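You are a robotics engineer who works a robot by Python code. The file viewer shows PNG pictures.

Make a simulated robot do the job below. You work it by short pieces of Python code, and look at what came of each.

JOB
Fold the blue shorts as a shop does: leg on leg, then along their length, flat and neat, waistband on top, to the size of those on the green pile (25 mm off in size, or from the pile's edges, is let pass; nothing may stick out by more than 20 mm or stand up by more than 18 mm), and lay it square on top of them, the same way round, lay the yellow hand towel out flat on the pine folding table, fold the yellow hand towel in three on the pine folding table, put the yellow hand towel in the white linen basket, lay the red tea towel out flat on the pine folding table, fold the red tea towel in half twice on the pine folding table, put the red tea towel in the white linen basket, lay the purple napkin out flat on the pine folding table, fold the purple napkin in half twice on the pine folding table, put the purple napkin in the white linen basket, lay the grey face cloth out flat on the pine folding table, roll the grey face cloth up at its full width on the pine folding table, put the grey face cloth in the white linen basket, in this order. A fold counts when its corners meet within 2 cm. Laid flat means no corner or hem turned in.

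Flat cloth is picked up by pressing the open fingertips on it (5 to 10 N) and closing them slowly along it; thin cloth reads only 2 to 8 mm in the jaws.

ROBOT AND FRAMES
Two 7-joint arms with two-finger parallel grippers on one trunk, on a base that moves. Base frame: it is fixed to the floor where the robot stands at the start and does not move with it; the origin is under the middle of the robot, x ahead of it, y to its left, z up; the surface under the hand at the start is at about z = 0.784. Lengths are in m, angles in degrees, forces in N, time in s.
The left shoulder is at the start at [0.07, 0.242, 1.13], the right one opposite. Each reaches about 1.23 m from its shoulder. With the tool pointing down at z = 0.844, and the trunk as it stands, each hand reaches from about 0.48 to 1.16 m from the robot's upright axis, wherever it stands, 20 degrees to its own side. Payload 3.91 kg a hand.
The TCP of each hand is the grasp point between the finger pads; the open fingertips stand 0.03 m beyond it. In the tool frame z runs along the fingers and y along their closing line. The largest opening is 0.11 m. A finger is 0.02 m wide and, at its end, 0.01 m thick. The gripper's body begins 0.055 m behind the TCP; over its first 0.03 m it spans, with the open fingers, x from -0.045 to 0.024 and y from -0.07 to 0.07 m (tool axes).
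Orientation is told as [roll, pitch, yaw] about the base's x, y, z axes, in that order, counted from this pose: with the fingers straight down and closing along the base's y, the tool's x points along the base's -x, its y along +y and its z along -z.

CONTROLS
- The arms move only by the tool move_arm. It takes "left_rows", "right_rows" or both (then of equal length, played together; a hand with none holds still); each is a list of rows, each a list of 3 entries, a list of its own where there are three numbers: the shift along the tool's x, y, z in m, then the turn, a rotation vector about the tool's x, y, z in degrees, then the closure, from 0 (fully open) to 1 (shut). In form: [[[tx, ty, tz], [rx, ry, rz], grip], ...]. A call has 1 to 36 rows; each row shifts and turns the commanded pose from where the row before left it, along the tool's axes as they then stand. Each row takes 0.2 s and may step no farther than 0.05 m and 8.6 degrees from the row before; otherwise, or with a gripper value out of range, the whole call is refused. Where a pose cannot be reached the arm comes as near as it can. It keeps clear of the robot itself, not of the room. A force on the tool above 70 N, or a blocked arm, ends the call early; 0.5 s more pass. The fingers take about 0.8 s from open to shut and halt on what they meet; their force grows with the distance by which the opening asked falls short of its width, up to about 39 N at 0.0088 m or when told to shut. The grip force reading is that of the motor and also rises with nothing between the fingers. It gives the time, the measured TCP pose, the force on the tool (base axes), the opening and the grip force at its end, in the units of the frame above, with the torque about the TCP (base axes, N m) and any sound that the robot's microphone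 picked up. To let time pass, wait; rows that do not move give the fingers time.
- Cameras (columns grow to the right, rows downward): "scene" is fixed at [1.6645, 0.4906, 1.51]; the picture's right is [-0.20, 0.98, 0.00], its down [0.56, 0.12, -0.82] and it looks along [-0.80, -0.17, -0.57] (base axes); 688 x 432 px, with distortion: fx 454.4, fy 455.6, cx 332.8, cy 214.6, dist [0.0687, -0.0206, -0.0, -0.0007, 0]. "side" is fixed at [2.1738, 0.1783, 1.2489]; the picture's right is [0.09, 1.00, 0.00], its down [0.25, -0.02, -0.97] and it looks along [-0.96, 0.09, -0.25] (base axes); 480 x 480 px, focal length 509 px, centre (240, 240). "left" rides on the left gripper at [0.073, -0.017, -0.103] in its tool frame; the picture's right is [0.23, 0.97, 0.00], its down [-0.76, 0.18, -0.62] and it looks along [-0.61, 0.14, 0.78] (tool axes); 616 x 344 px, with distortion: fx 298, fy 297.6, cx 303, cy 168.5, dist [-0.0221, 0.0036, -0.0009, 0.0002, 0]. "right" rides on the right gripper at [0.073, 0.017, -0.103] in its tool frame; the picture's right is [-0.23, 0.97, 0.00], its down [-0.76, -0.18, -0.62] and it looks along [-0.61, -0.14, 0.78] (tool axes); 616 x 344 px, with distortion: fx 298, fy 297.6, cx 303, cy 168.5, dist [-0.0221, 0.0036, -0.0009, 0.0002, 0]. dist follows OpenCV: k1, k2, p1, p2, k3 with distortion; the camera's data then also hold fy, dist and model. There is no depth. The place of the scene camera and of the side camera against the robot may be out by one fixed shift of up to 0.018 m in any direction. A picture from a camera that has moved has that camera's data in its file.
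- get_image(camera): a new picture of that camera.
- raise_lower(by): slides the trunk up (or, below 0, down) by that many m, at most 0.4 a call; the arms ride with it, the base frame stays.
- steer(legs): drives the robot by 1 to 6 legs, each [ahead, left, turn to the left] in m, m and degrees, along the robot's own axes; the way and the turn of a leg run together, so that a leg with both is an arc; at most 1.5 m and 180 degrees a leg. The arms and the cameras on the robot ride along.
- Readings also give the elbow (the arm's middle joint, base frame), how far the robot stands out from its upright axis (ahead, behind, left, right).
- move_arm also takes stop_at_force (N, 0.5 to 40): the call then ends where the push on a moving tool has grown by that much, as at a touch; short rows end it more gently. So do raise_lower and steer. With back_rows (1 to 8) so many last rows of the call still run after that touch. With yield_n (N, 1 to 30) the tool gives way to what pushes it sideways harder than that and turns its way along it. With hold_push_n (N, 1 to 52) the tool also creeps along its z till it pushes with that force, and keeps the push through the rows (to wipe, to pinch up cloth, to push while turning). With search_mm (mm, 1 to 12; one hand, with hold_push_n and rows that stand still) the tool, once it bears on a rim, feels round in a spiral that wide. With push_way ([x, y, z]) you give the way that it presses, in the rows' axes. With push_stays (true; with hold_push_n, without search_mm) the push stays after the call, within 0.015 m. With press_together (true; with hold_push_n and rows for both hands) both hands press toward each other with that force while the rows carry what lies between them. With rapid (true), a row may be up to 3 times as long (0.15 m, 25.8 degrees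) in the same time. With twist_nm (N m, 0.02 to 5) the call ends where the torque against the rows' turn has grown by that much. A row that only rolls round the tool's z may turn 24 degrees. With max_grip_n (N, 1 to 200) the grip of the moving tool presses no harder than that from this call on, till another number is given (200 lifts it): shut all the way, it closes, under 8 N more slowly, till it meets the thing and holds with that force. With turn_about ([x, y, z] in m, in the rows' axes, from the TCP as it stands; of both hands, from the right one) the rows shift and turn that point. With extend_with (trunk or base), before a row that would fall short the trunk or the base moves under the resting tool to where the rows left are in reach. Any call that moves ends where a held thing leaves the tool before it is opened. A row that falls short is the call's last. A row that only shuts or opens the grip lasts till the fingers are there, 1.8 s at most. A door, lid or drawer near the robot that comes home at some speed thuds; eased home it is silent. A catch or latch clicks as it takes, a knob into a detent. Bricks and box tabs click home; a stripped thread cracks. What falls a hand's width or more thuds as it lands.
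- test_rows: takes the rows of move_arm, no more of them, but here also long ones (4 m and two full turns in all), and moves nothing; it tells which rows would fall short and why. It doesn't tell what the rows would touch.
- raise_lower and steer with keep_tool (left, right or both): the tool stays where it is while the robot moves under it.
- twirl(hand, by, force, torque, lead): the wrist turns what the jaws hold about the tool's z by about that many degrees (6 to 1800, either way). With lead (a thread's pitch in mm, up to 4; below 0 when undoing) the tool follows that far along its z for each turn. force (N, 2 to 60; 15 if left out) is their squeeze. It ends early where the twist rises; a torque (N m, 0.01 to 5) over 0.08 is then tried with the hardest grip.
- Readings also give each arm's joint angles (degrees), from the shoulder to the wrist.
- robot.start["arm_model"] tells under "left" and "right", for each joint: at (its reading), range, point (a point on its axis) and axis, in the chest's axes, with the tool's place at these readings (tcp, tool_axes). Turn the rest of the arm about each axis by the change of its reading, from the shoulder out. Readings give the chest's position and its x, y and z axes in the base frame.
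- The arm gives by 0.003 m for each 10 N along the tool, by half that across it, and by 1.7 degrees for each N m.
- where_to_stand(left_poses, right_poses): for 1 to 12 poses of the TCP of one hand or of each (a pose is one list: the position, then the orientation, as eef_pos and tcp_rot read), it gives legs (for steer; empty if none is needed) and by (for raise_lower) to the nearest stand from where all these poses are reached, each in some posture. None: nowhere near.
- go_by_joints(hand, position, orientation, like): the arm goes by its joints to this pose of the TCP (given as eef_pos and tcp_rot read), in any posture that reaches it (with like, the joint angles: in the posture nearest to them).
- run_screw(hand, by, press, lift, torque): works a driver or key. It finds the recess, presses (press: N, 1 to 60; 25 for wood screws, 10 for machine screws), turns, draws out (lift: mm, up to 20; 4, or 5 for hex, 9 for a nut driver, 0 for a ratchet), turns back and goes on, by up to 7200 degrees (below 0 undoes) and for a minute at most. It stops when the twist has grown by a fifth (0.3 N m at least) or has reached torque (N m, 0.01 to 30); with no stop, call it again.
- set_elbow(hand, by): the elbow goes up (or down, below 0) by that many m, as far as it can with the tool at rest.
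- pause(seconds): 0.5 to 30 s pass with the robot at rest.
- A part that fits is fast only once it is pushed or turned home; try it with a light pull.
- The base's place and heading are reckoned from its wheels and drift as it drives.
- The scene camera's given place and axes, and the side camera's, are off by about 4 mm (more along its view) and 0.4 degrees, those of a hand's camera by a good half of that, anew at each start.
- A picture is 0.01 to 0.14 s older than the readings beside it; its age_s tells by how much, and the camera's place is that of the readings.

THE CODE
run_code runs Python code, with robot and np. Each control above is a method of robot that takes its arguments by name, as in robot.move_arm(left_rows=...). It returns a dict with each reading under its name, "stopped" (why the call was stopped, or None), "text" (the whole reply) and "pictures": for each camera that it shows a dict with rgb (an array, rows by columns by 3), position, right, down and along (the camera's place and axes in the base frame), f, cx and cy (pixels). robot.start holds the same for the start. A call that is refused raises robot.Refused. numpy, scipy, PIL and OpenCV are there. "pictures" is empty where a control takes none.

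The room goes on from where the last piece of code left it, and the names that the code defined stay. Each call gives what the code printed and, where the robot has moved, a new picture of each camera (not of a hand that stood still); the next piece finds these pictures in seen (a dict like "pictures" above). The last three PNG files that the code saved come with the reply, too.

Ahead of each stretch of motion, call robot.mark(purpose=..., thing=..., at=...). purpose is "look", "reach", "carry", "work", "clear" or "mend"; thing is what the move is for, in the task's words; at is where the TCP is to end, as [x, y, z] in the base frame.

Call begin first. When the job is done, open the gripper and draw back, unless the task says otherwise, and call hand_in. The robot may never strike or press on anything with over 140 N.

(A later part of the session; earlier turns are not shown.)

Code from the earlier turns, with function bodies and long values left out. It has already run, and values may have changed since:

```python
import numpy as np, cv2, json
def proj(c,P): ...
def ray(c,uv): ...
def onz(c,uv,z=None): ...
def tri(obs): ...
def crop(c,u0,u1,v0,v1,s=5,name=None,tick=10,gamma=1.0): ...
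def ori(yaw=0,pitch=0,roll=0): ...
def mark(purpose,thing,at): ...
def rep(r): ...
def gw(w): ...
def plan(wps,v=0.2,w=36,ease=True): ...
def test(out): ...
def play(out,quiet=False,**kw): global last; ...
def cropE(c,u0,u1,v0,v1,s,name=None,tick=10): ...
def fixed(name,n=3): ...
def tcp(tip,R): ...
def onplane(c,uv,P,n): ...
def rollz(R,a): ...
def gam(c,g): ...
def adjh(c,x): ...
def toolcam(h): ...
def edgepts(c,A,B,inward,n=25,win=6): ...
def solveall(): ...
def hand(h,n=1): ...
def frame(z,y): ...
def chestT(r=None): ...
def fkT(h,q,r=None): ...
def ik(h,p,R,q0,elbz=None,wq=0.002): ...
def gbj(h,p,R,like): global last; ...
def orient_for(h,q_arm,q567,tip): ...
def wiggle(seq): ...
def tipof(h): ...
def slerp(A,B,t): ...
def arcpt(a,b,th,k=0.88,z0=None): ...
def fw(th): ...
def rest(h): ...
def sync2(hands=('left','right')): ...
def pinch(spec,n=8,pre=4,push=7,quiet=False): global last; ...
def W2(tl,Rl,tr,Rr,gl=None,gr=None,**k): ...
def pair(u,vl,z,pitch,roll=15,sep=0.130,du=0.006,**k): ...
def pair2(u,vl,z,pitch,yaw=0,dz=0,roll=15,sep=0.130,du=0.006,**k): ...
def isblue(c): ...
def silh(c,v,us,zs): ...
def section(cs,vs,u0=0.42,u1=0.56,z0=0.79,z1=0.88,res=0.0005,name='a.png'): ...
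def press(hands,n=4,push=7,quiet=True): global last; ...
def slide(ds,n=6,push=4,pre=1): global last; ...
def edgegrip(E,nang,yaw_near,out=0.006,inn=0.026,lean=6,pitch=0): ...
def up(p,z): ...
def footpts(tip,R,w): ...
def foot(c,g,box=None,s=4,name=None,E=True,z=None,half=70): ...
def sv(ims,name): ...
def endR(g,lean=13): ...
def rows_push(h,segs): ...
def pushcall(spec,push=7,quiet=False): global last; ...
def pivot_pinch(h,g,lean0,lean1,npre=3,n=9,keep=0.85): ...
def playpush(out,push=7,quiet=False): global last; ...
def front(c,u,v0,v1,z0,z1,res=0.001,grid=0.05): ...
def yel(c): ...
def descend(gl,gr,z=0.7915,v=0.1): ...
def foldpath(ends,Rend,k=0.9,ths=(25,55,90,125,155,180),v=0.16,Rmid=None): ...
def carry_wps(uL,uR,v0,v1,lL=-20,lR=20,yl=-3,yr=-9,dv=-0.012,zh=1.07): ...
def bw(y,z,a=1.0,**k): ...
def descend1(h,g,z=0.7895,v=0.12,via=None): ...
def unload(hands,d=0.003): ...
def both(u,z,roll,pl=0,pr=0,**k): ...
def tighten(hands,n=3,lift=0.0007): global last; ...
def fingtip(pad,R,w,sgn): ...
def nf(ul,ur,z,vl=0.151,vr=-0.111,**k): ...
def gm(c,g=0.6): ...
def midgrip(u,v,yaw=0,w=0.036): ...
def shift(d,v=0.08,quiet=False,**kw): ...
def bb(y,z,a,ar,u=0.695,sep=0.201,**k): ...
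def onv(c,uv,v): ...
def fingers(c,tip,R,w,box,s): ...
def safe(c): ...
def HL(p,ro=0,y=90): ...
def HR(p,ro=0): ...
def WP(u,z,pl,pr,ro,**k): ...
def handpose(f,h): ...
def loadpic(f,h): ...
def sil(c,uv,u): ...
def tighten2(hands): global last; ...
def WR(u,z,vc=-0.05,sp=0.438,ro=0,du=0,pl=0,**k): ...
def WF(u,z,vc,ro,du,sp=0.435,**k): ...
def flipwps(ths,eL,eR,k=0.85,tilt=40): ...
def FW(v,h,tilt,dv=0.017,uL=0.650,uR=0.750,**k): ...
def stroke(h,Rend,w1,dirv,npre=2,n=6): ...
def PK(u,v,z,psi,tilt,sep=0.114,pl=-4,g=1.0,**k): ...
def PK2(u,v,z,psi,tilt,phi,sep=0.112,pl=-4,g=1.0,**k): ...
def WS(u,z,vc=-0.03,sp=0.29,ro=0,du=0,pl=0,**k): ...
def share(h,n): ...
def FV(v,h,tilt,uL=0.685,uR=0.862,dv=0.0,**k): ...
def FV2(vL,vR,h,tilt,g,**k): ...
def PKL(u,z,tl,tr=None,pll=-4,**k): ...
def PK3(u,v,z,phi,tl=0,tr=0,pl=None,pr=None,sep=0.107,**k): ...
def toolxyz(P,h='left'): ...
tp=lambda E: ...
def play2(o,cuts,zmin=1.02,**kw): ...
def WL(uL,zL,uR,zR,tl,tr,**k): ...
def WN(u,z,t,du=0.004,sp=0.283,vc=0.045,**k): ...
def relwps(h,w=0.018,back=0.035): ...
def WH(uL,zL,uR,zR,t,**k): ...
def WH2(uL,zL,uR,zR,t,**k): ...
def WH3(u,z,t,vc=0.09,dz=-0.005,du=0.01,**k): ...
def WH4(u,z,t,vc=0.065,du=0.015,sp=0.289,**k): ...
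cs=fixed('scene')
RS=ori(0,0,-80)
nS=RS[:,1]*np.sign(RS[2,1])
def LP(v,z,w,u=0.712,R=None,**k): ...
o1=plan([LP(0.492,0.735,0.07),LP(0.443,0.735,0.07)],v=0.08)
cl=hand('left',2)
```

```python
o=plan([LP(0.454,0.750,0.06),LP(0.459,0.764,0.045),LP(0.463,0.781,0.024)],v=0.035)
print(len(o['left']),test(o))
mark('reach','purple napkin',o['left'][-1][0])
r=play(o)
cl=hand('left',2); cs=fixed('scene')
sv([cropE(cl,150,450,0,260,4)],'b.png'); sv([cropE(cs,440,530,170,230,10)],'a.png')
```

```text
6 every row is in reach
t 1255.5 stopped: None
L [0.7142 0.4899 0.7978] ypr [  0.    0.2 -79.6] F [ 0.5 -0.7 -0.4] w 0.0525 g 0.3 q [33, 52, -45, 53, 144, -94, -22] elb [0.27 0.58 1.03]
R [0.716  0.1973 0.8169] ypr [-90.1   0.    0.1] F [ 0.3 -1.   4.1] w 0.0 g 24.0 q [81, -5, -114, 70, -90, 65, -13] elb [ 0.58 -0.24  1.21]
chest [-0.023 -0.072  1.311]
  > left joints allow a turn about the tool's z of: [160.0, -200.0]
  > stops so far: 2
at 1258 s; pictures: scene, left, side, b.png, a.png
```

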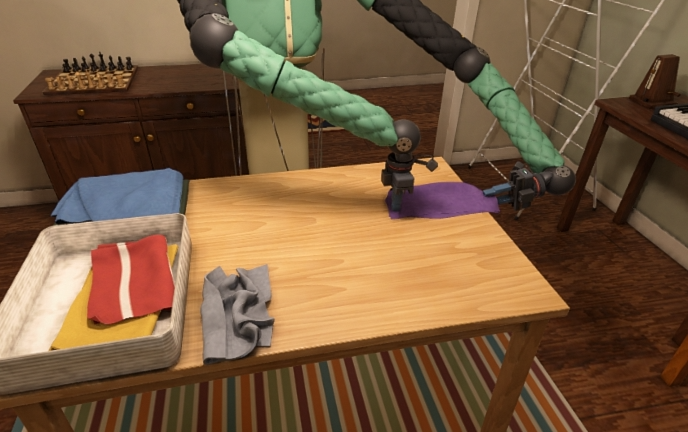

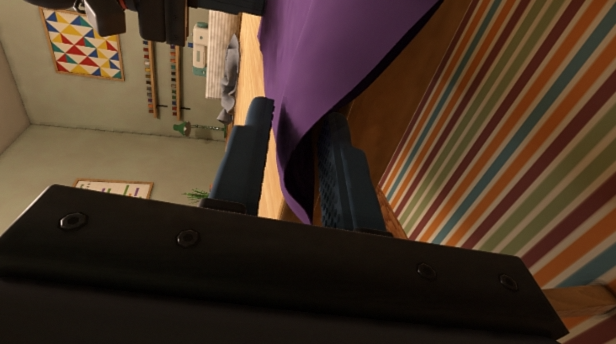

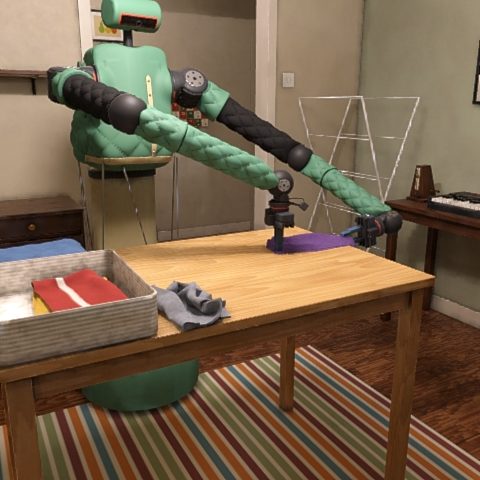

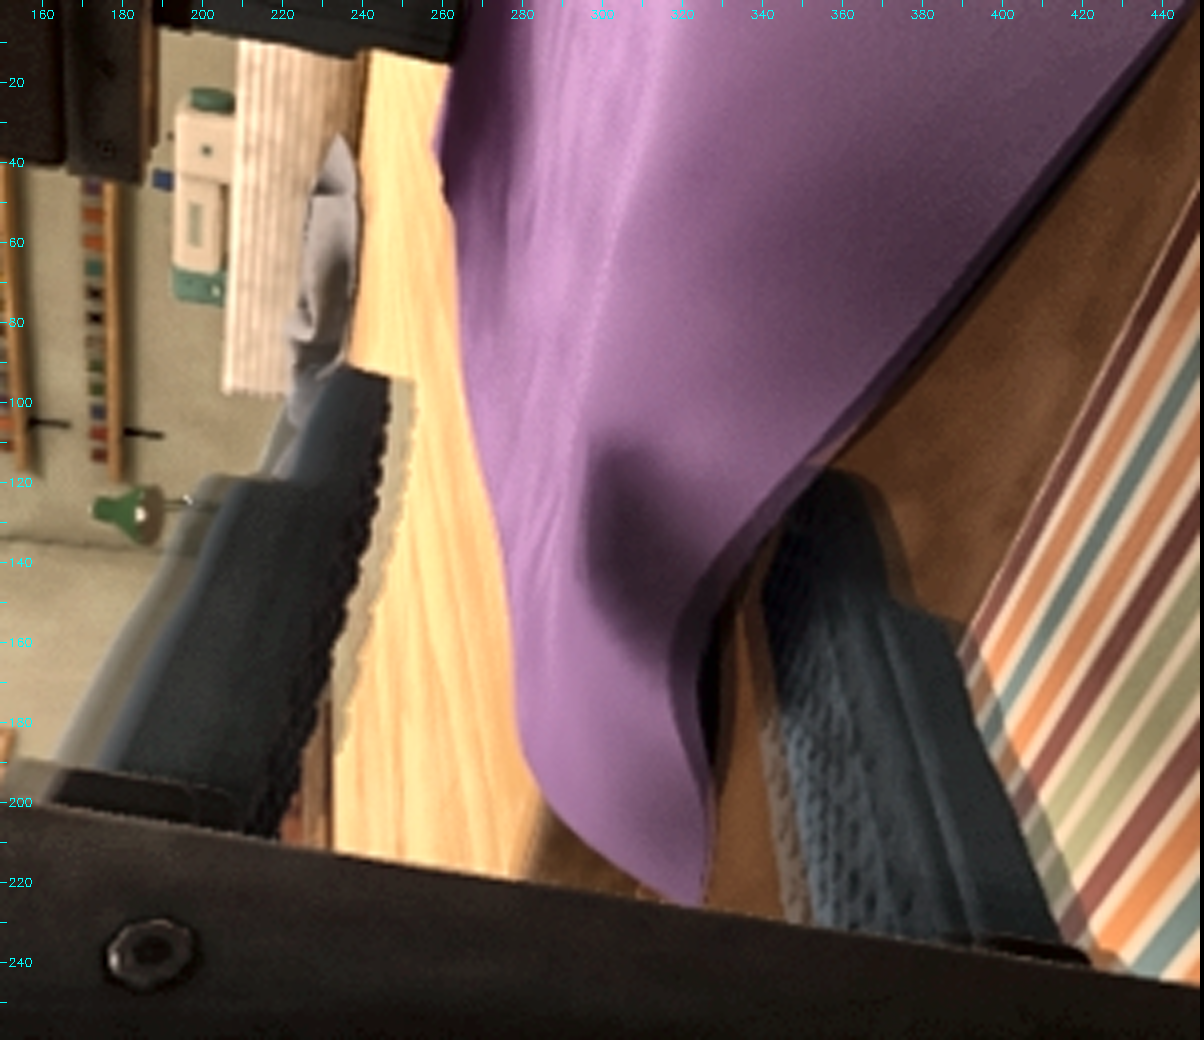

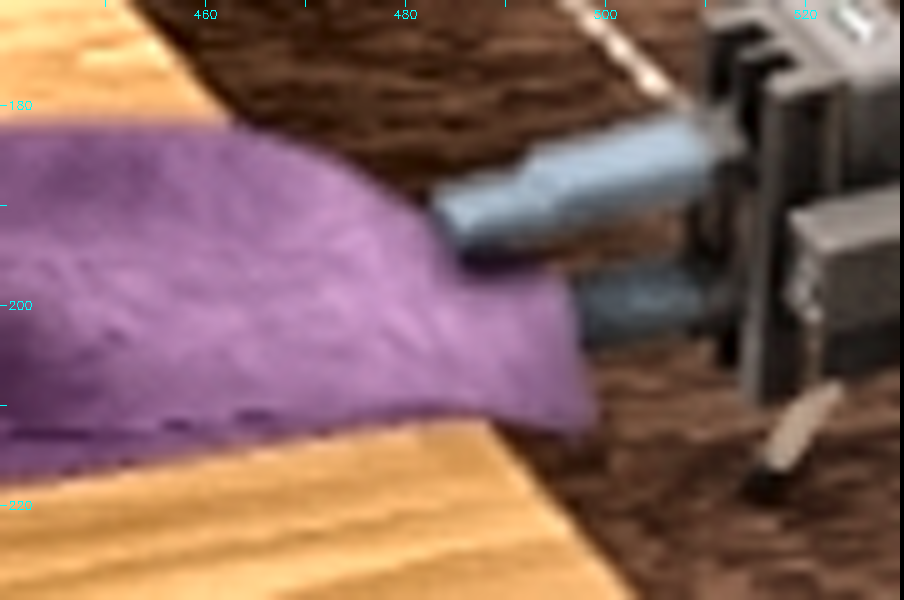

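```python
cl=hand('left',3); cs=fixed('scene'); cd=fixed('side')
sv([cropE(cl,230,400,60,240,6)],'b.png'); sv([cropE(cs,440,530,170,230,10)],'a.png')
print(tipof('left'))
```

```text
[0.712      0.46091622 0.79281769]
at 1258 s; pictures: b.png, a.png
```

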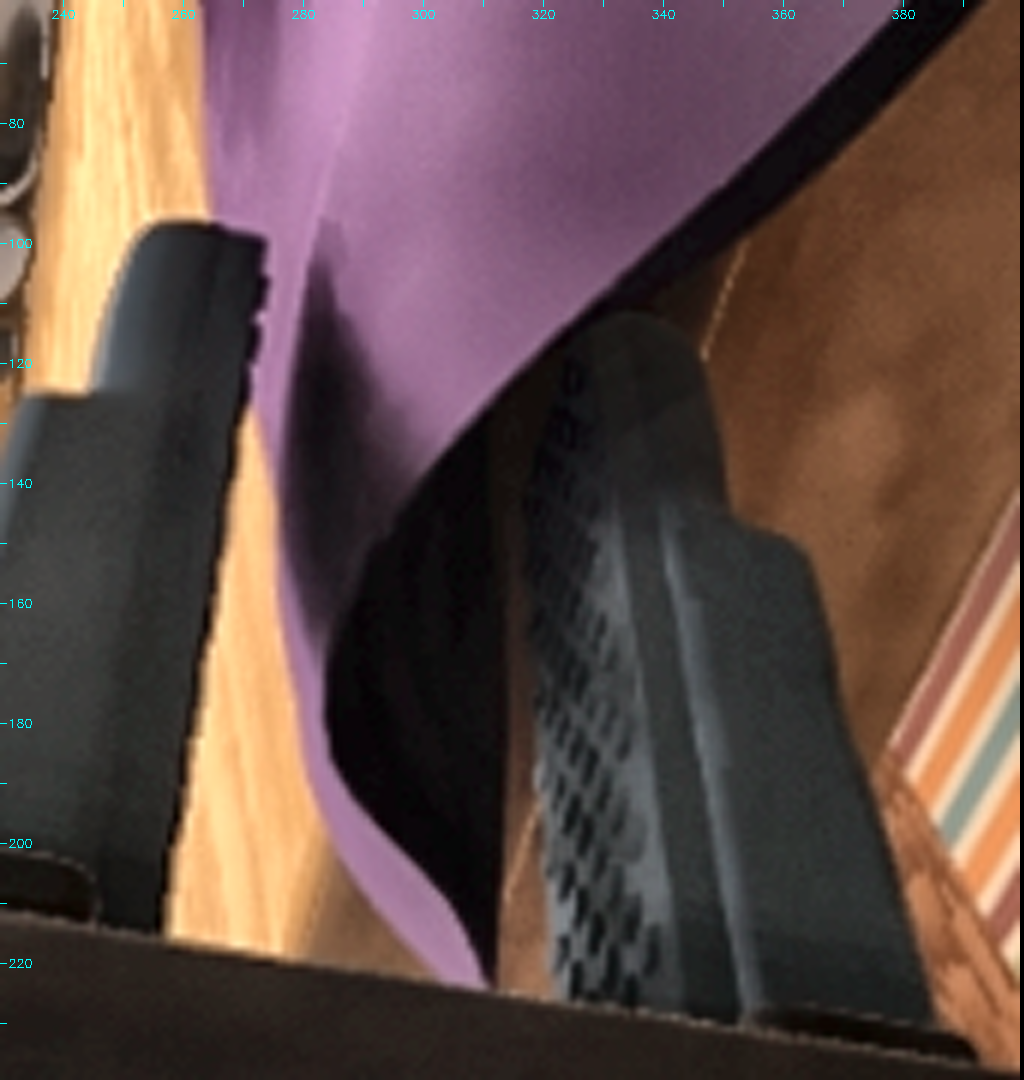

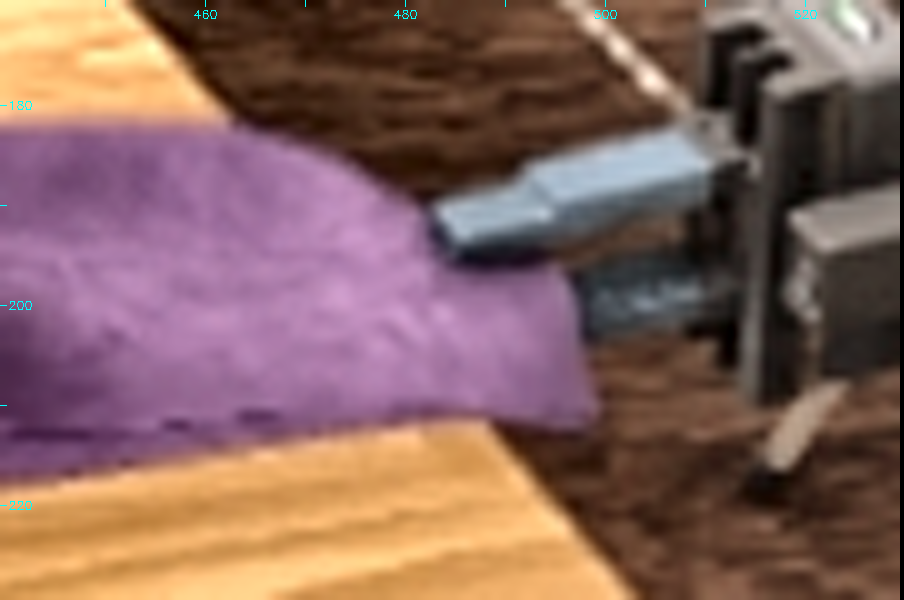

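```python
cl=hand('left',8)
box=(250,400,60,235); s=6
im=crop(cl,*box,s,gamma=0.45)
def line(im,c,Ps,box,s,col):
    q=((proj(c,np.array(Ps))-[box[0],box[2]]+.5)*s)
    q=q[np.isfinite(q).all(1)].astype(np.int32); cv2.polylines(im,[q],False,col,1)
im2=im.copy()
us=np.linspace(0.62,0.85,24)
line(im2,cl,[(u,0.448,0.783) for u in us],box,s,(255,0,0)); line(im2,cl,[(u,0.448,0.759) for u in us],box,s,(255,0,0))
p,R=rest('left')
for d in (0,0.01,0.02,0.03):
    line(im2,cl,[p+R@np.array([x,0.012,0.03-d]) for x in (-0.01,0.01)],box,s,(0,255,0))
sv([im,im2],'b.png')
```

```text
at 1258 s; pictures: b.png
```

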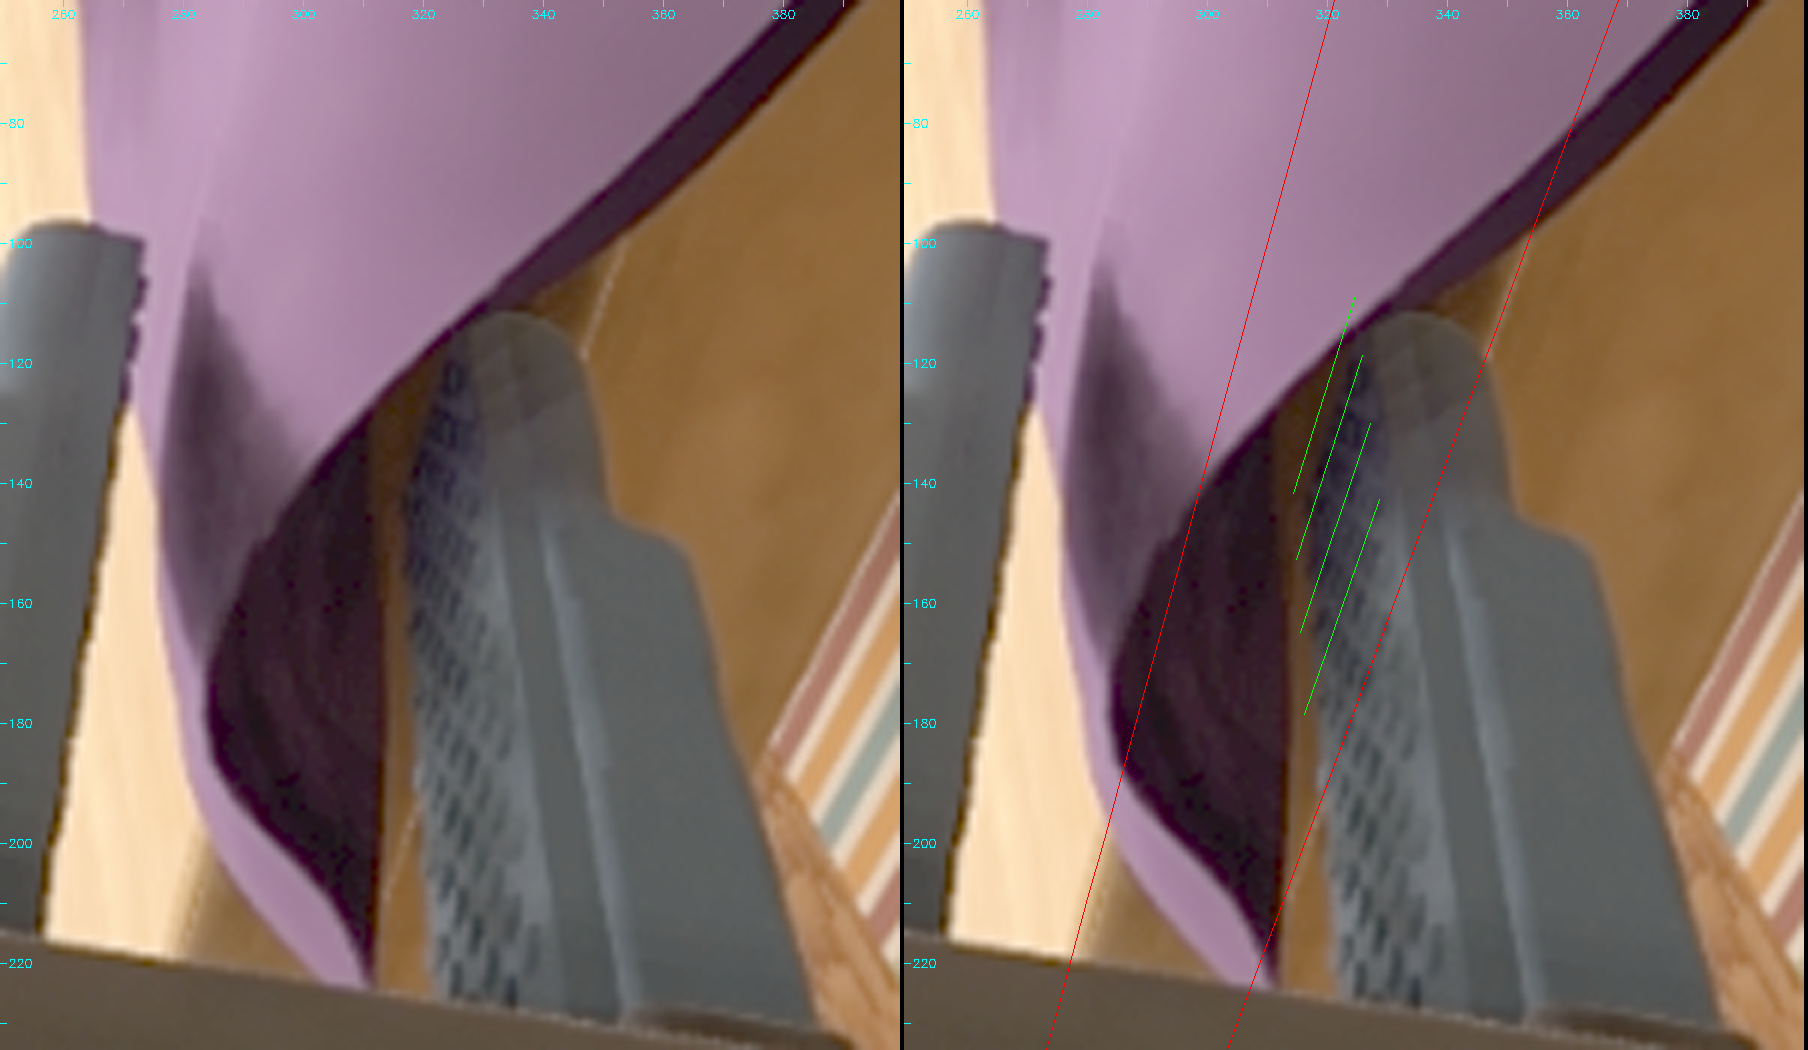

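```python
c=cl['position']
for px in [(395,60),(350,101),(330,112),(311,130),(313,170),(311,224),(298,140),(284,178),(300,203)]:
    D=ray(cl,[px])[0]
    print(px,[ (c+D*(v-c[1])/D[1]).round(4).tolist() for v in (0.46,0.475,0.49)])
cs=fixed('scene',5); cd=fixed('side',5)
print(tri([(cl,(311,226)),(cs,(499,211.5))]),tri([(cl,(284,178)),(cs,(496,197))]))
sv([cropE(cd,320,375,225,260,16)],'c.png')
```

```text
(395, 60) [[0.6728, 0.46, 0.752], [0.6686, 0.475, 0.761], [0.6645, 0.49, 0.77]]
(350, 101) [[0.6963, 0.46, 0.7666], [0.6894, 0.475, 0.7739], [0.6824, 0.49, 0.7812]]
(330, 112) [[0.7037, 0.46, 0.775], [0.6959, 0.475, 0.7813], [0.6881, 0.49, 0.7876]]
(311, 130) [[0.7155, 0.46, 0.7821], [0.7063, 0.475, 0.7875], [0.6971, 0.49, 0.793]]
(313, 170) [[0.7424, 0.46, 0.7738], [0.73, 0.475, 0.7802], [0.7177, 0.49, 0.7867]]
(311, 224) [[0.7911, 0.46, 0.7623], [0.773, 0.475, 0.7701], [0.755, 0.49, 0.7779]]
(298, 140) [[0.7225, 0.46, 0.7875], [0.7125, 0.475, 0.7923], [0.7025, 0.49, 0.7972]]
(284, 178) [[0.7499, 0.46, 0.7897], [0.7367, 0.475, 0.7943], [0.7235, 0.49, 0.7988]]
(300, 203) [[0.7705, 0.46, 0.7751], [0.7548, 0.475, 0.7814], [0.7392, 0.49, 0.7877]]
(array([0.76248044, 0.4856438 , 0.77500082]), [[0.0, 0.6], [-0.1, 0.0]]) (array([0.72397659, 0.49045161, 0.79861201]), [[0.4, 1.5], [-0.2, -0.1]])
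at 1258 s; pictures: c.png
```

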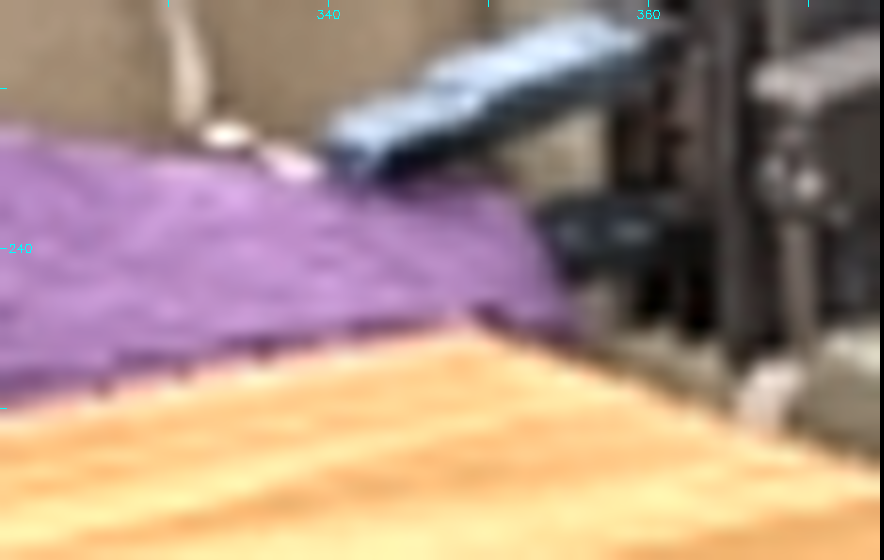

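```python
t=np.array([0.712,0.466,0.7915])
o=plan([dict(left=(tcp(t,RS),RS,gw(0.016)),n=2),dict(left=(None,None,1.0),n=2)],v=0.03)
mark('reach','purple napkin',tcp(t,RS))
r=play(o,max_grip_n=10,quiet=True)
r=robot.move_arm(left_rows=[[[0,0,0],[0,0,0],1.0]]*3,max_grip_n=10); last=r; rep(r)
cl=hand('left',5); cs=fixed('scene',5)
sv([crop(cl,200,420,20,240,5,gamma=0.6)],'b.png'); sv([cropE(cs,370,530,165,235,8)],'a.png')
```

```text
t 1260.9 stopped: None
L [0.7139 0.4946 0.7954] ypr [  0.    0.2 -79.9] F [ 0.7 -0.4  0.3] w 0.0028 g 12.6 q [34, 51, -45, 52, 144, -95, -23] elb [0.27 0.57 1.03]
R [0.716  0.1974 0.8168] ypr [-90.1   0.    0.1] F [ 0.5 -1.3  4.3] w 0.0 g 24.0 q [81, -5, -114, 70, -90, 65, -13] elb [ 0.58 -0.24  1.21]
chest [-0.023 -0.072  1.311]
  > left joints allow a turn about the tool's z of: [160.0, -200.0]
  > stops so far: 2
at 1261 s; pictures: scene, left, side, b.png, a.png
```

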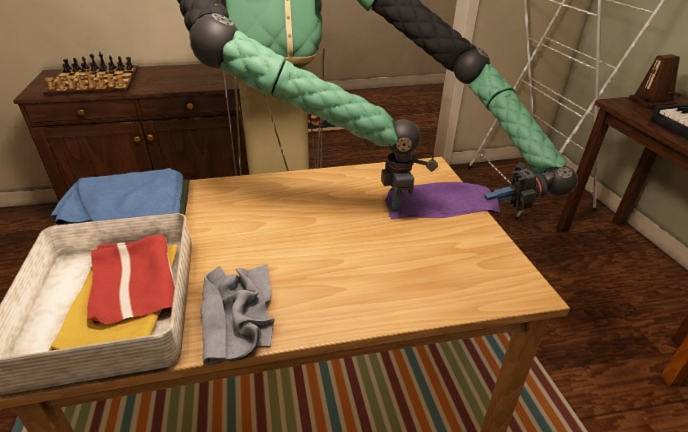

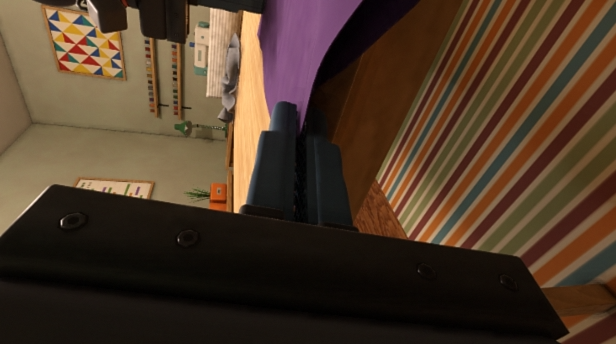

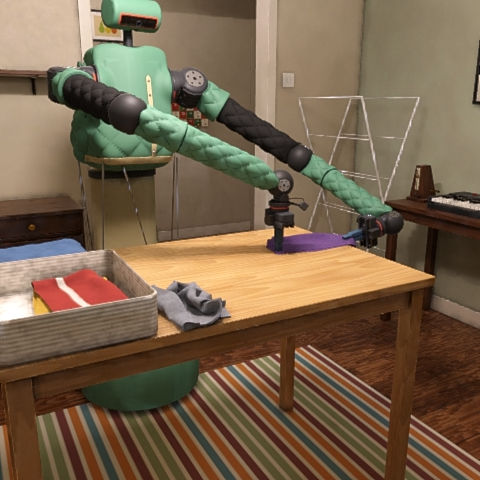

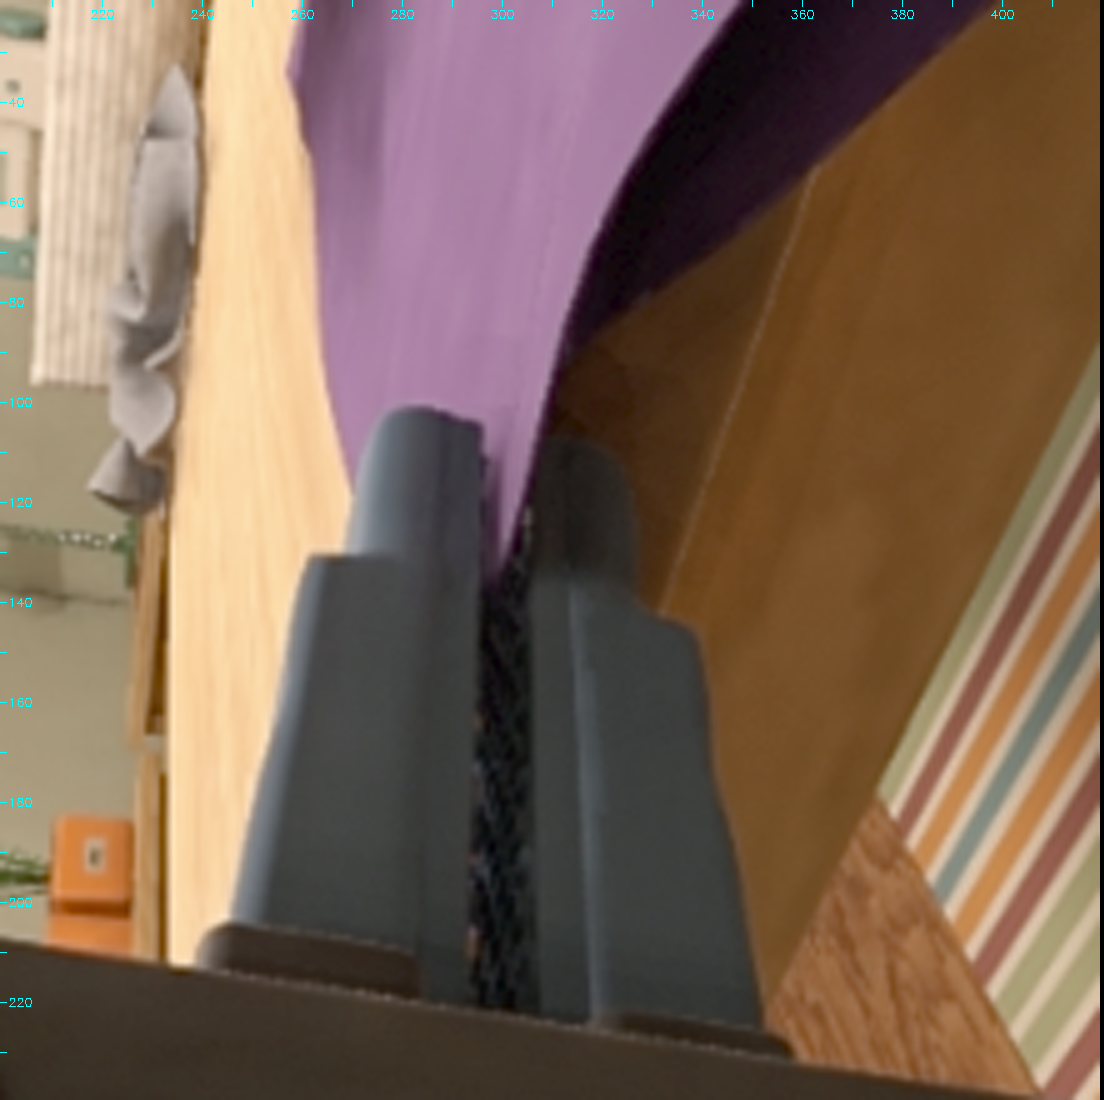

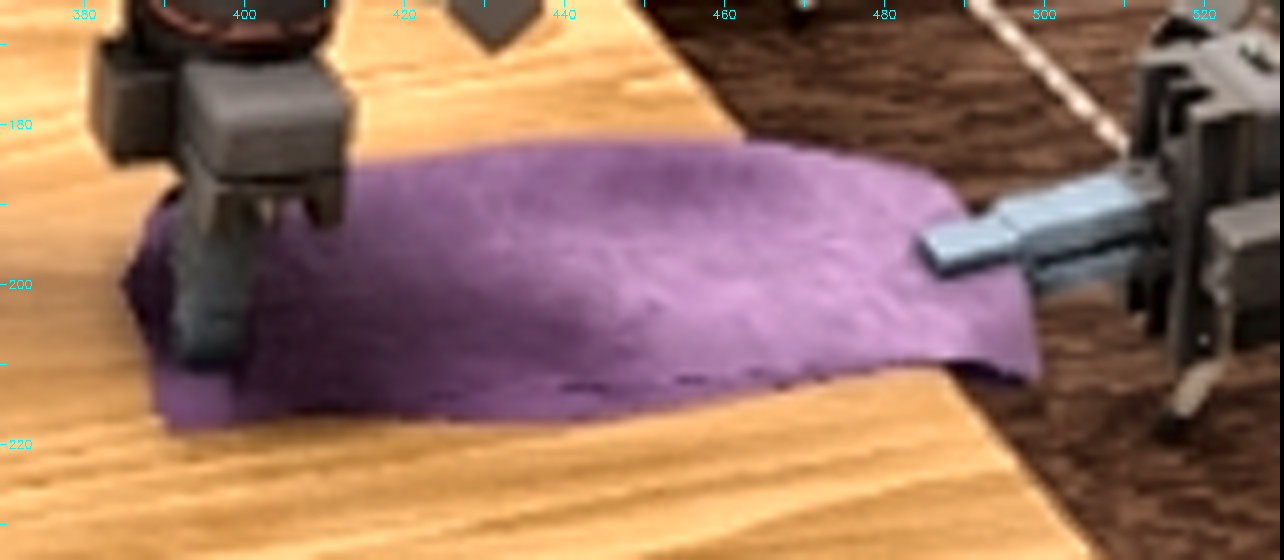

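```python
sync2(['right'])
RRp=ori(-90,0,0)
def WLR(tl,roll,tr=None,yaw=0,**k):
    Rl=ori(yaw,0,roll); d=dict(left=(tcp(tl,Rl),Rl,None),**k)
    if tr is not None: d['right']=(tcp(tr,RRp),RRp,None)
    return d
wps=[WLR((0.712,0.452,0.828),-62,(0.712,0.17,0.84)),
     WLR((0.710,0.40,0.882),-33,(0.69,0.03,0.93)),
     WLR((0.706,0.33,0.902),0,(0.65,-0.17,0.98)),
     WLR((0.702,0.265,0.882),24,(0.60,-0.35,1.0)),
     WLR((0.700,0.222,0.84),40,(0.58,-0.45,1.0))]
o=plan(wps,v=0.26,w=36)
print(len(o['left']),test(o))
```

```text
20 every row is in reach
at 1261 s; pictures: scene, side
```

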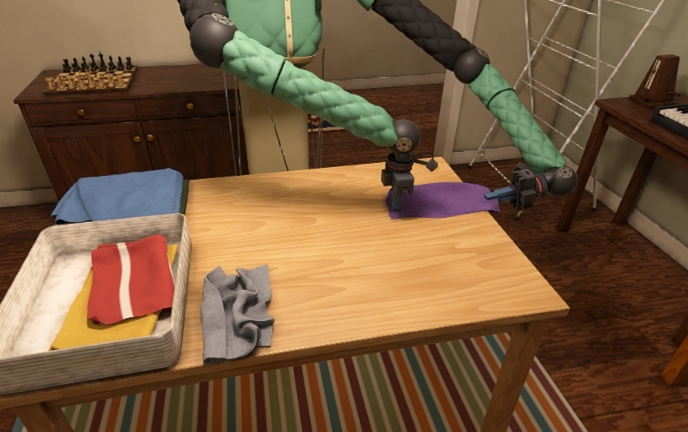

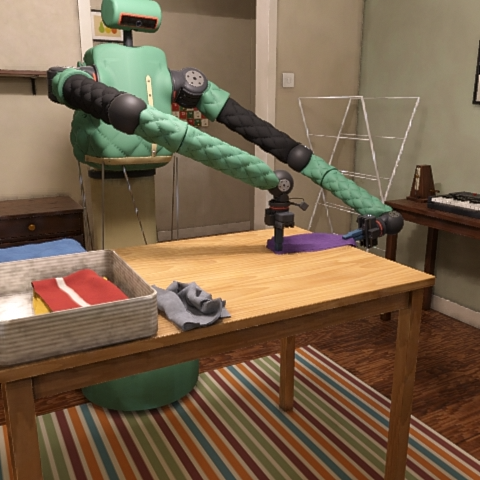

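```python
mark('work','purple napkin',o['left'][-1][0])
r=play2(o,[0.6])
cl=hand('left',3); cs=fixed('scene',5); cd=fixed('side',5)
sv([crop(cl,0,616,0,344,2,tick=20,gamma=0.7)],'b.png'); sv([cropE(cs,360,480,150,235,10)],'a.png'); sv([cropE(cd,245,335,200,265,12)],'c.png')
```

```text
! off right [-0.0009 -0.0023 -0.0012] 0.4
elbow [ 0.53 -0.58  1.36]
t 1266.8 stopped: None
L [0.703  0.2001 0.8611] ypr [ 0.1  0.4 40.1] F [-0.5  0.4  0.2] w 0.0028 g 12.8 q [69, 40, -95, 100, 52, -110, 62] elb [0.46 0.49 1.15]
R [ 0.5816 -0.4494  1.0285] ypr [-90.1   0.2   0.1] F [ 0.8 -0.5 -0.2] w 0.0 g 24.2 q [108, 69, -122, 124, -93, 74, -36] elb [ 0.28 -0.82  1.36]
chest [-0.022 -0.079  1.309]
  > left joints allow a turn about the tool's z of: [240.0, -110.0]
  > right joints allow a turn about the tool's z of: [200.0, -130.0]
  > stops so far: 2
  ! off left [ 0.003  -0.0026 -0.0019] 0.4
at 1267 s; pictures: scene, right, left, side, b.png, a.png, c.png
```

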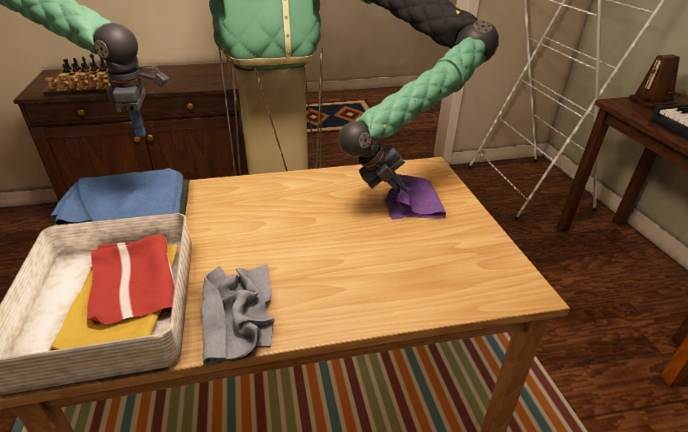

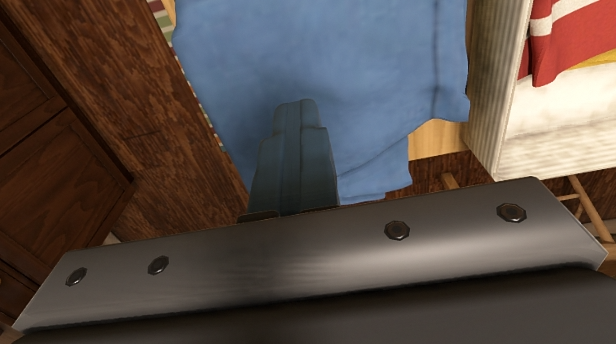

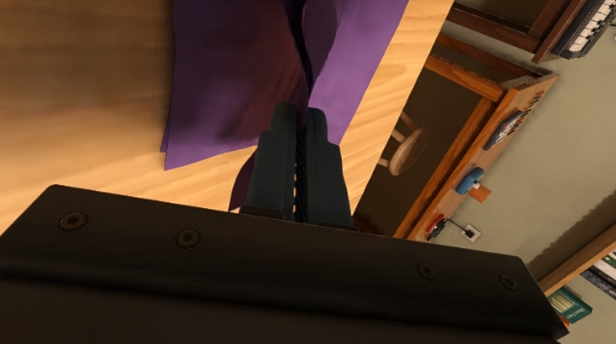

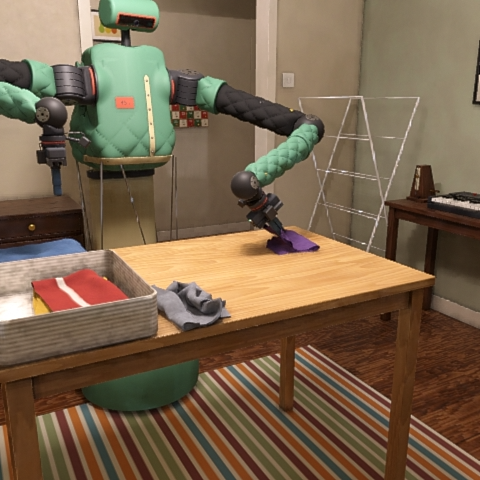

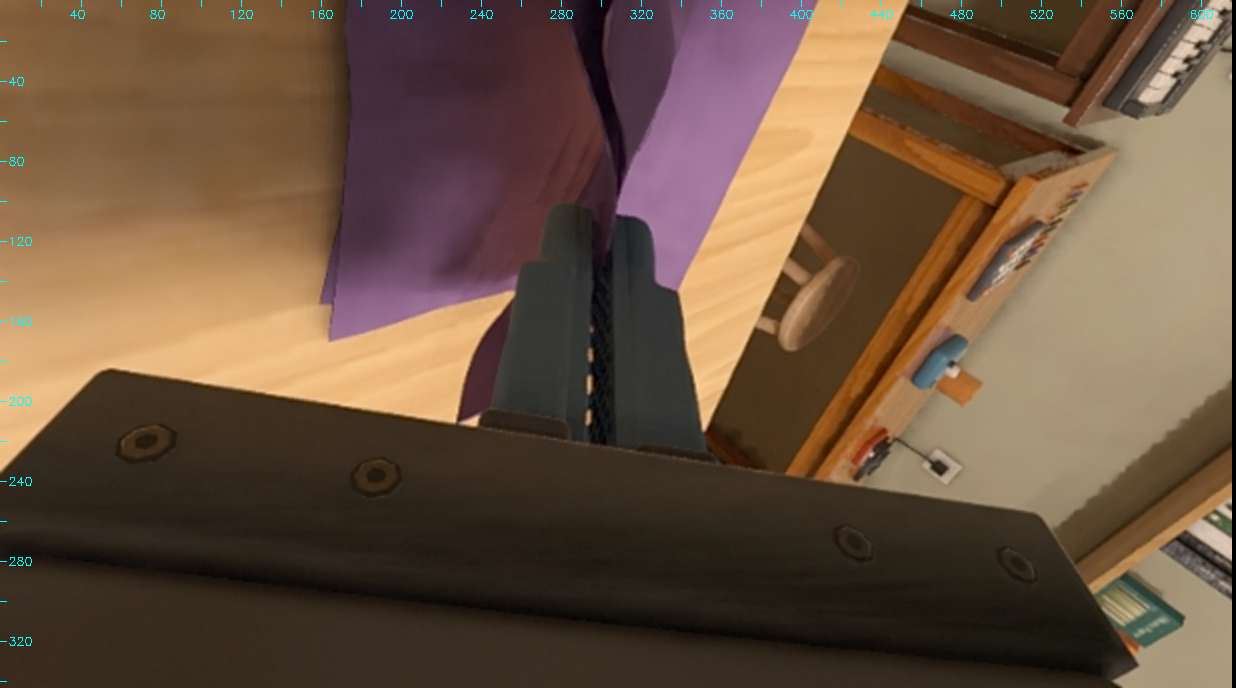

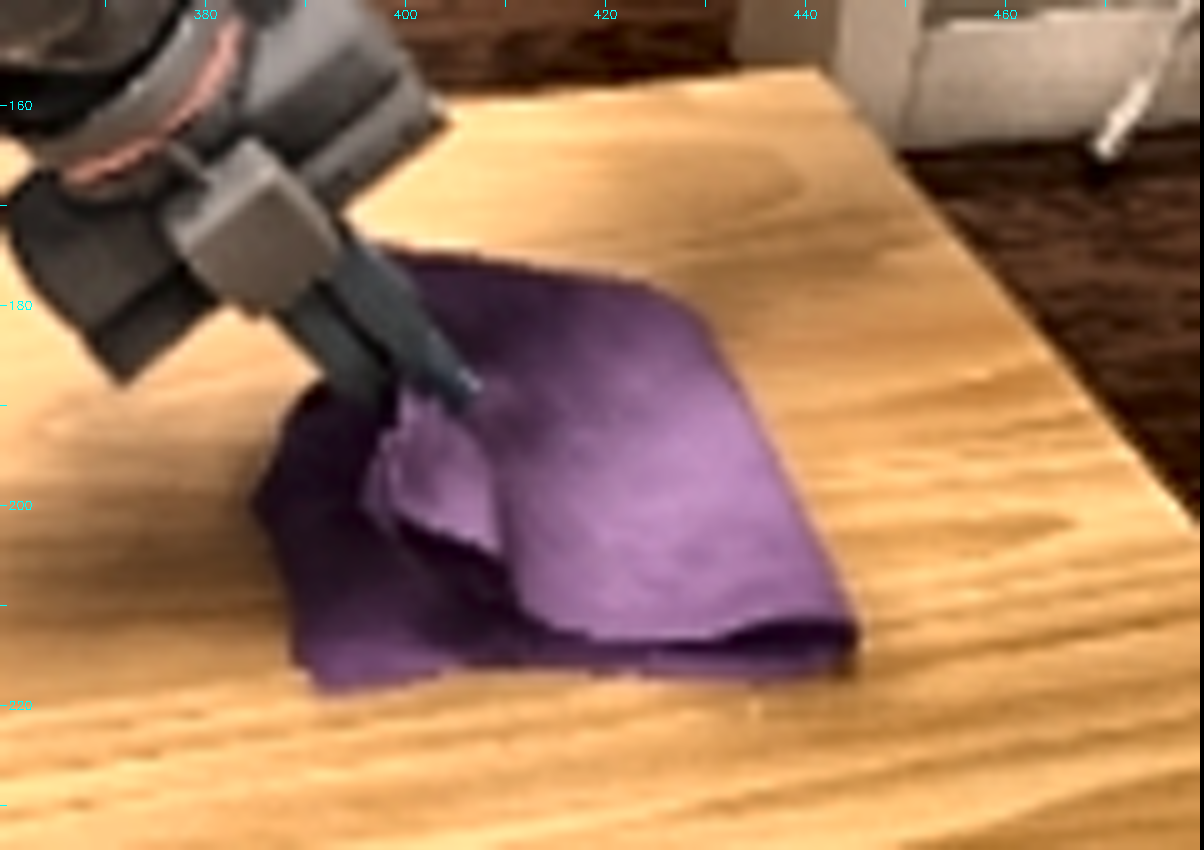

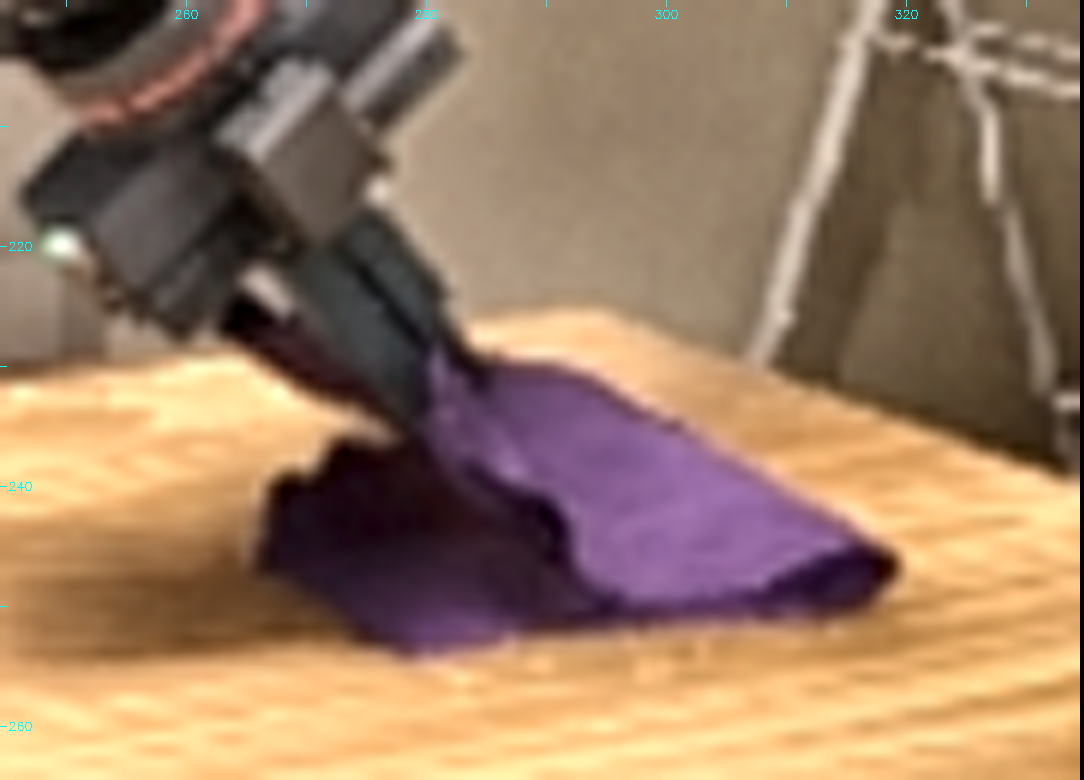

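```python
print('top far',tri([(cl,(228,210)),(cs,(398.5,202.5))]))
print('TR',tri([(cl,(164,170)),(cs,(391,218.5))]), onz(cl,[(164,170)],0.788))
print('BR',tri([(cl,(159.5,151)),(cs,(388.5,215.5))]), onz(cl,[(159.5,151)],0.786))
print('lower right edge',onz(cl,[(166,120),(172,80),(174,40),(173,2)],0.788).round(3))
print('fold far',tri([(cs,(445,213.5)),(cd,(319,246.5))]), onz(cs,[(444,216.5)]))
p,R=rest('left'); print(p+0.03*R[:,2], tipof('left'))
cr=hand('right',2)
sv([crop(cs,370,440,165,215,14,gamma=0.5)],'a.png'); sv([crop(cd,250,300,215,260,18,gamma=0.5)],'c.png')
```

```text
top far (array([0.75709768, 0.18961346, 0.8354288 ]), [[2.4, 0.0], [-0.4, 0.3]])
TR (array([0.75903653, 0.17227179, 0.787238  ]), [[1.9, 0.0], [-0.4, 0.2]]) [0.75794615 0.17091313 0.788     ]
BR (array([0.74379943, 0.17010058, 0.78712023]), [[1.1, 0.0], [-0.2, 0.1]]) [0.74449163 0.16984106 0.786     ]
lower right edge [[0.723 0.174 0.788]
 [0.7   0.178 0.788]
 [0.68  0.18  0.788]
 [0.664 0.18  0.788]]
fold far (array([0.77133278, 0.32000703, 0.79529676]), [[-0.4, -0.2], [0.3, 0.2]]) [0.77066558 0.32012237 0.784     ]
[0.70201696 0.2197042  0.83957702] [0.7   0.222 0.84 ]
at 1267 s; pictures: a.png, c.png
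```

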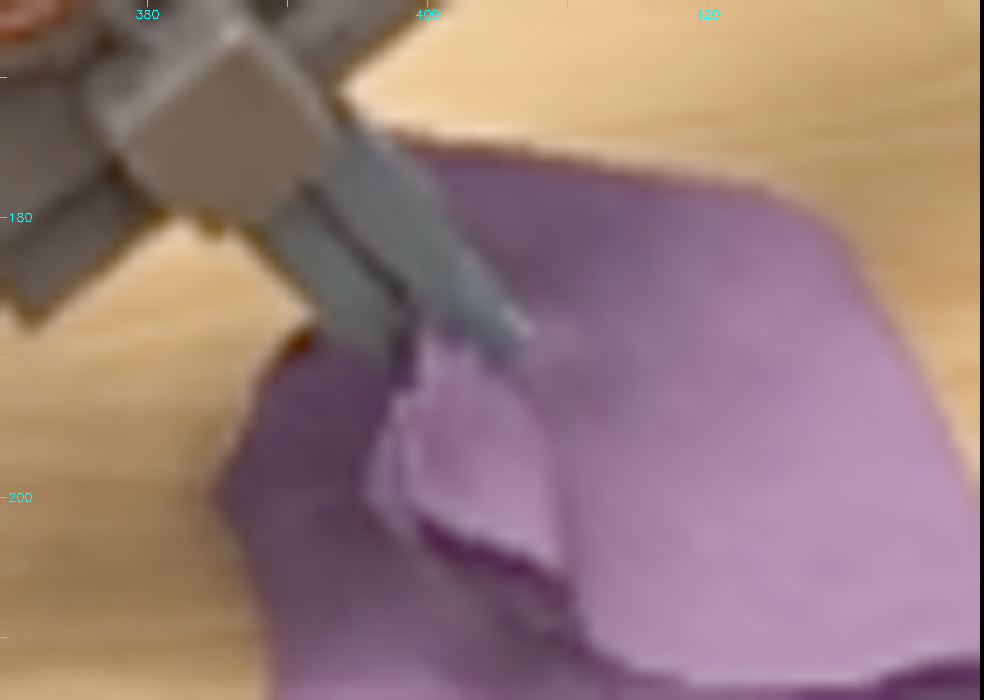

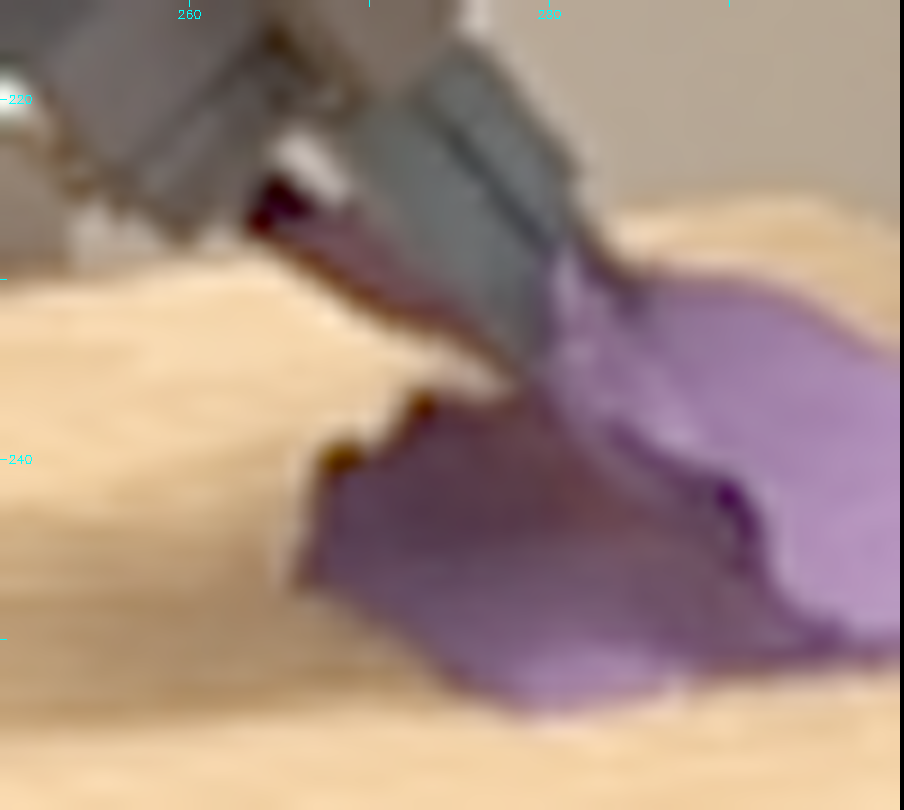

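```python
def atu(c,px,u):
    D=ray(c,[px])[0]; return (c['position']+D*(u-c['position'][0])/D[0]).round(4)
for px in [(264,226),(268.5,240),(273,237),(266.5,246)]:
    print(px,[atu(cd,px,u).tolist() for u in (0.59,0.61,0.63)])
for px in [(391,188),(388,192),(385,200)]:
    print(px,onz(cs,[px],0.79).round(3),onz(cs,[px],0.80).round(3))
print(tri([(cs,(391,188.5)),(cd,(268.5,240))]))
for px in [(399,174.5),(412,176),(424,178),(429,181)]:
    print(px,onz(cs,[px],0.80).round(3),onz(cs,[px],0.82).round(3))
```

```text
(264, 226) [[0.59, 0.2152, 0.8375], [0.61, 0.2037, 0.8429], [0.63, 0.1922, 0.8483]]
(268.5, 240) [[0.59, 0.2342, 0.7851], [0.61, 0.2224, 0.7913], [0.63, 0.2106, 0.7974]]
(273, 237) [[0.59, 0.2523, 0.7939], [0.61, 0.2403, 0.7999], [0.63, 0.2282, 0.8059]]
(266.5, 246) [[0.59, 0.2264, 0.7643], [0.61, 0.2148, 0.7707], [0.63, 0.2031, 0.7771]]
(391, 188) [0.611 0.216 0.79 ] [0.627 0.211 0.8  ]
(388, 192) [0.631 0.201 0.79 ] [0.646 0.196 0.8  ]
(385, 200) [0.671 0.181 0.79 ] [0.686 0.176 0.8  ]
(array([0.62531947, 0.2123705 , 0.79664277]), [[0.3, 0.3], [-0.3, -0.2]])
(399, 174.5) [0.554 0.257 0.8  ] [0.588 0.246 0.82 ]
(412, 176) [0.57  0.294 0.8  ] [0.603 0.281 0.82 ]
(424, 178) [0.589 0.326 0.8  ] [0.621 0.312 0.82 ]
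(429, 181) [0.608 0.335 0.8  ] [0.64 0.32 0.82]
at 1267 s; pictures: none, as the robot has not moved
```

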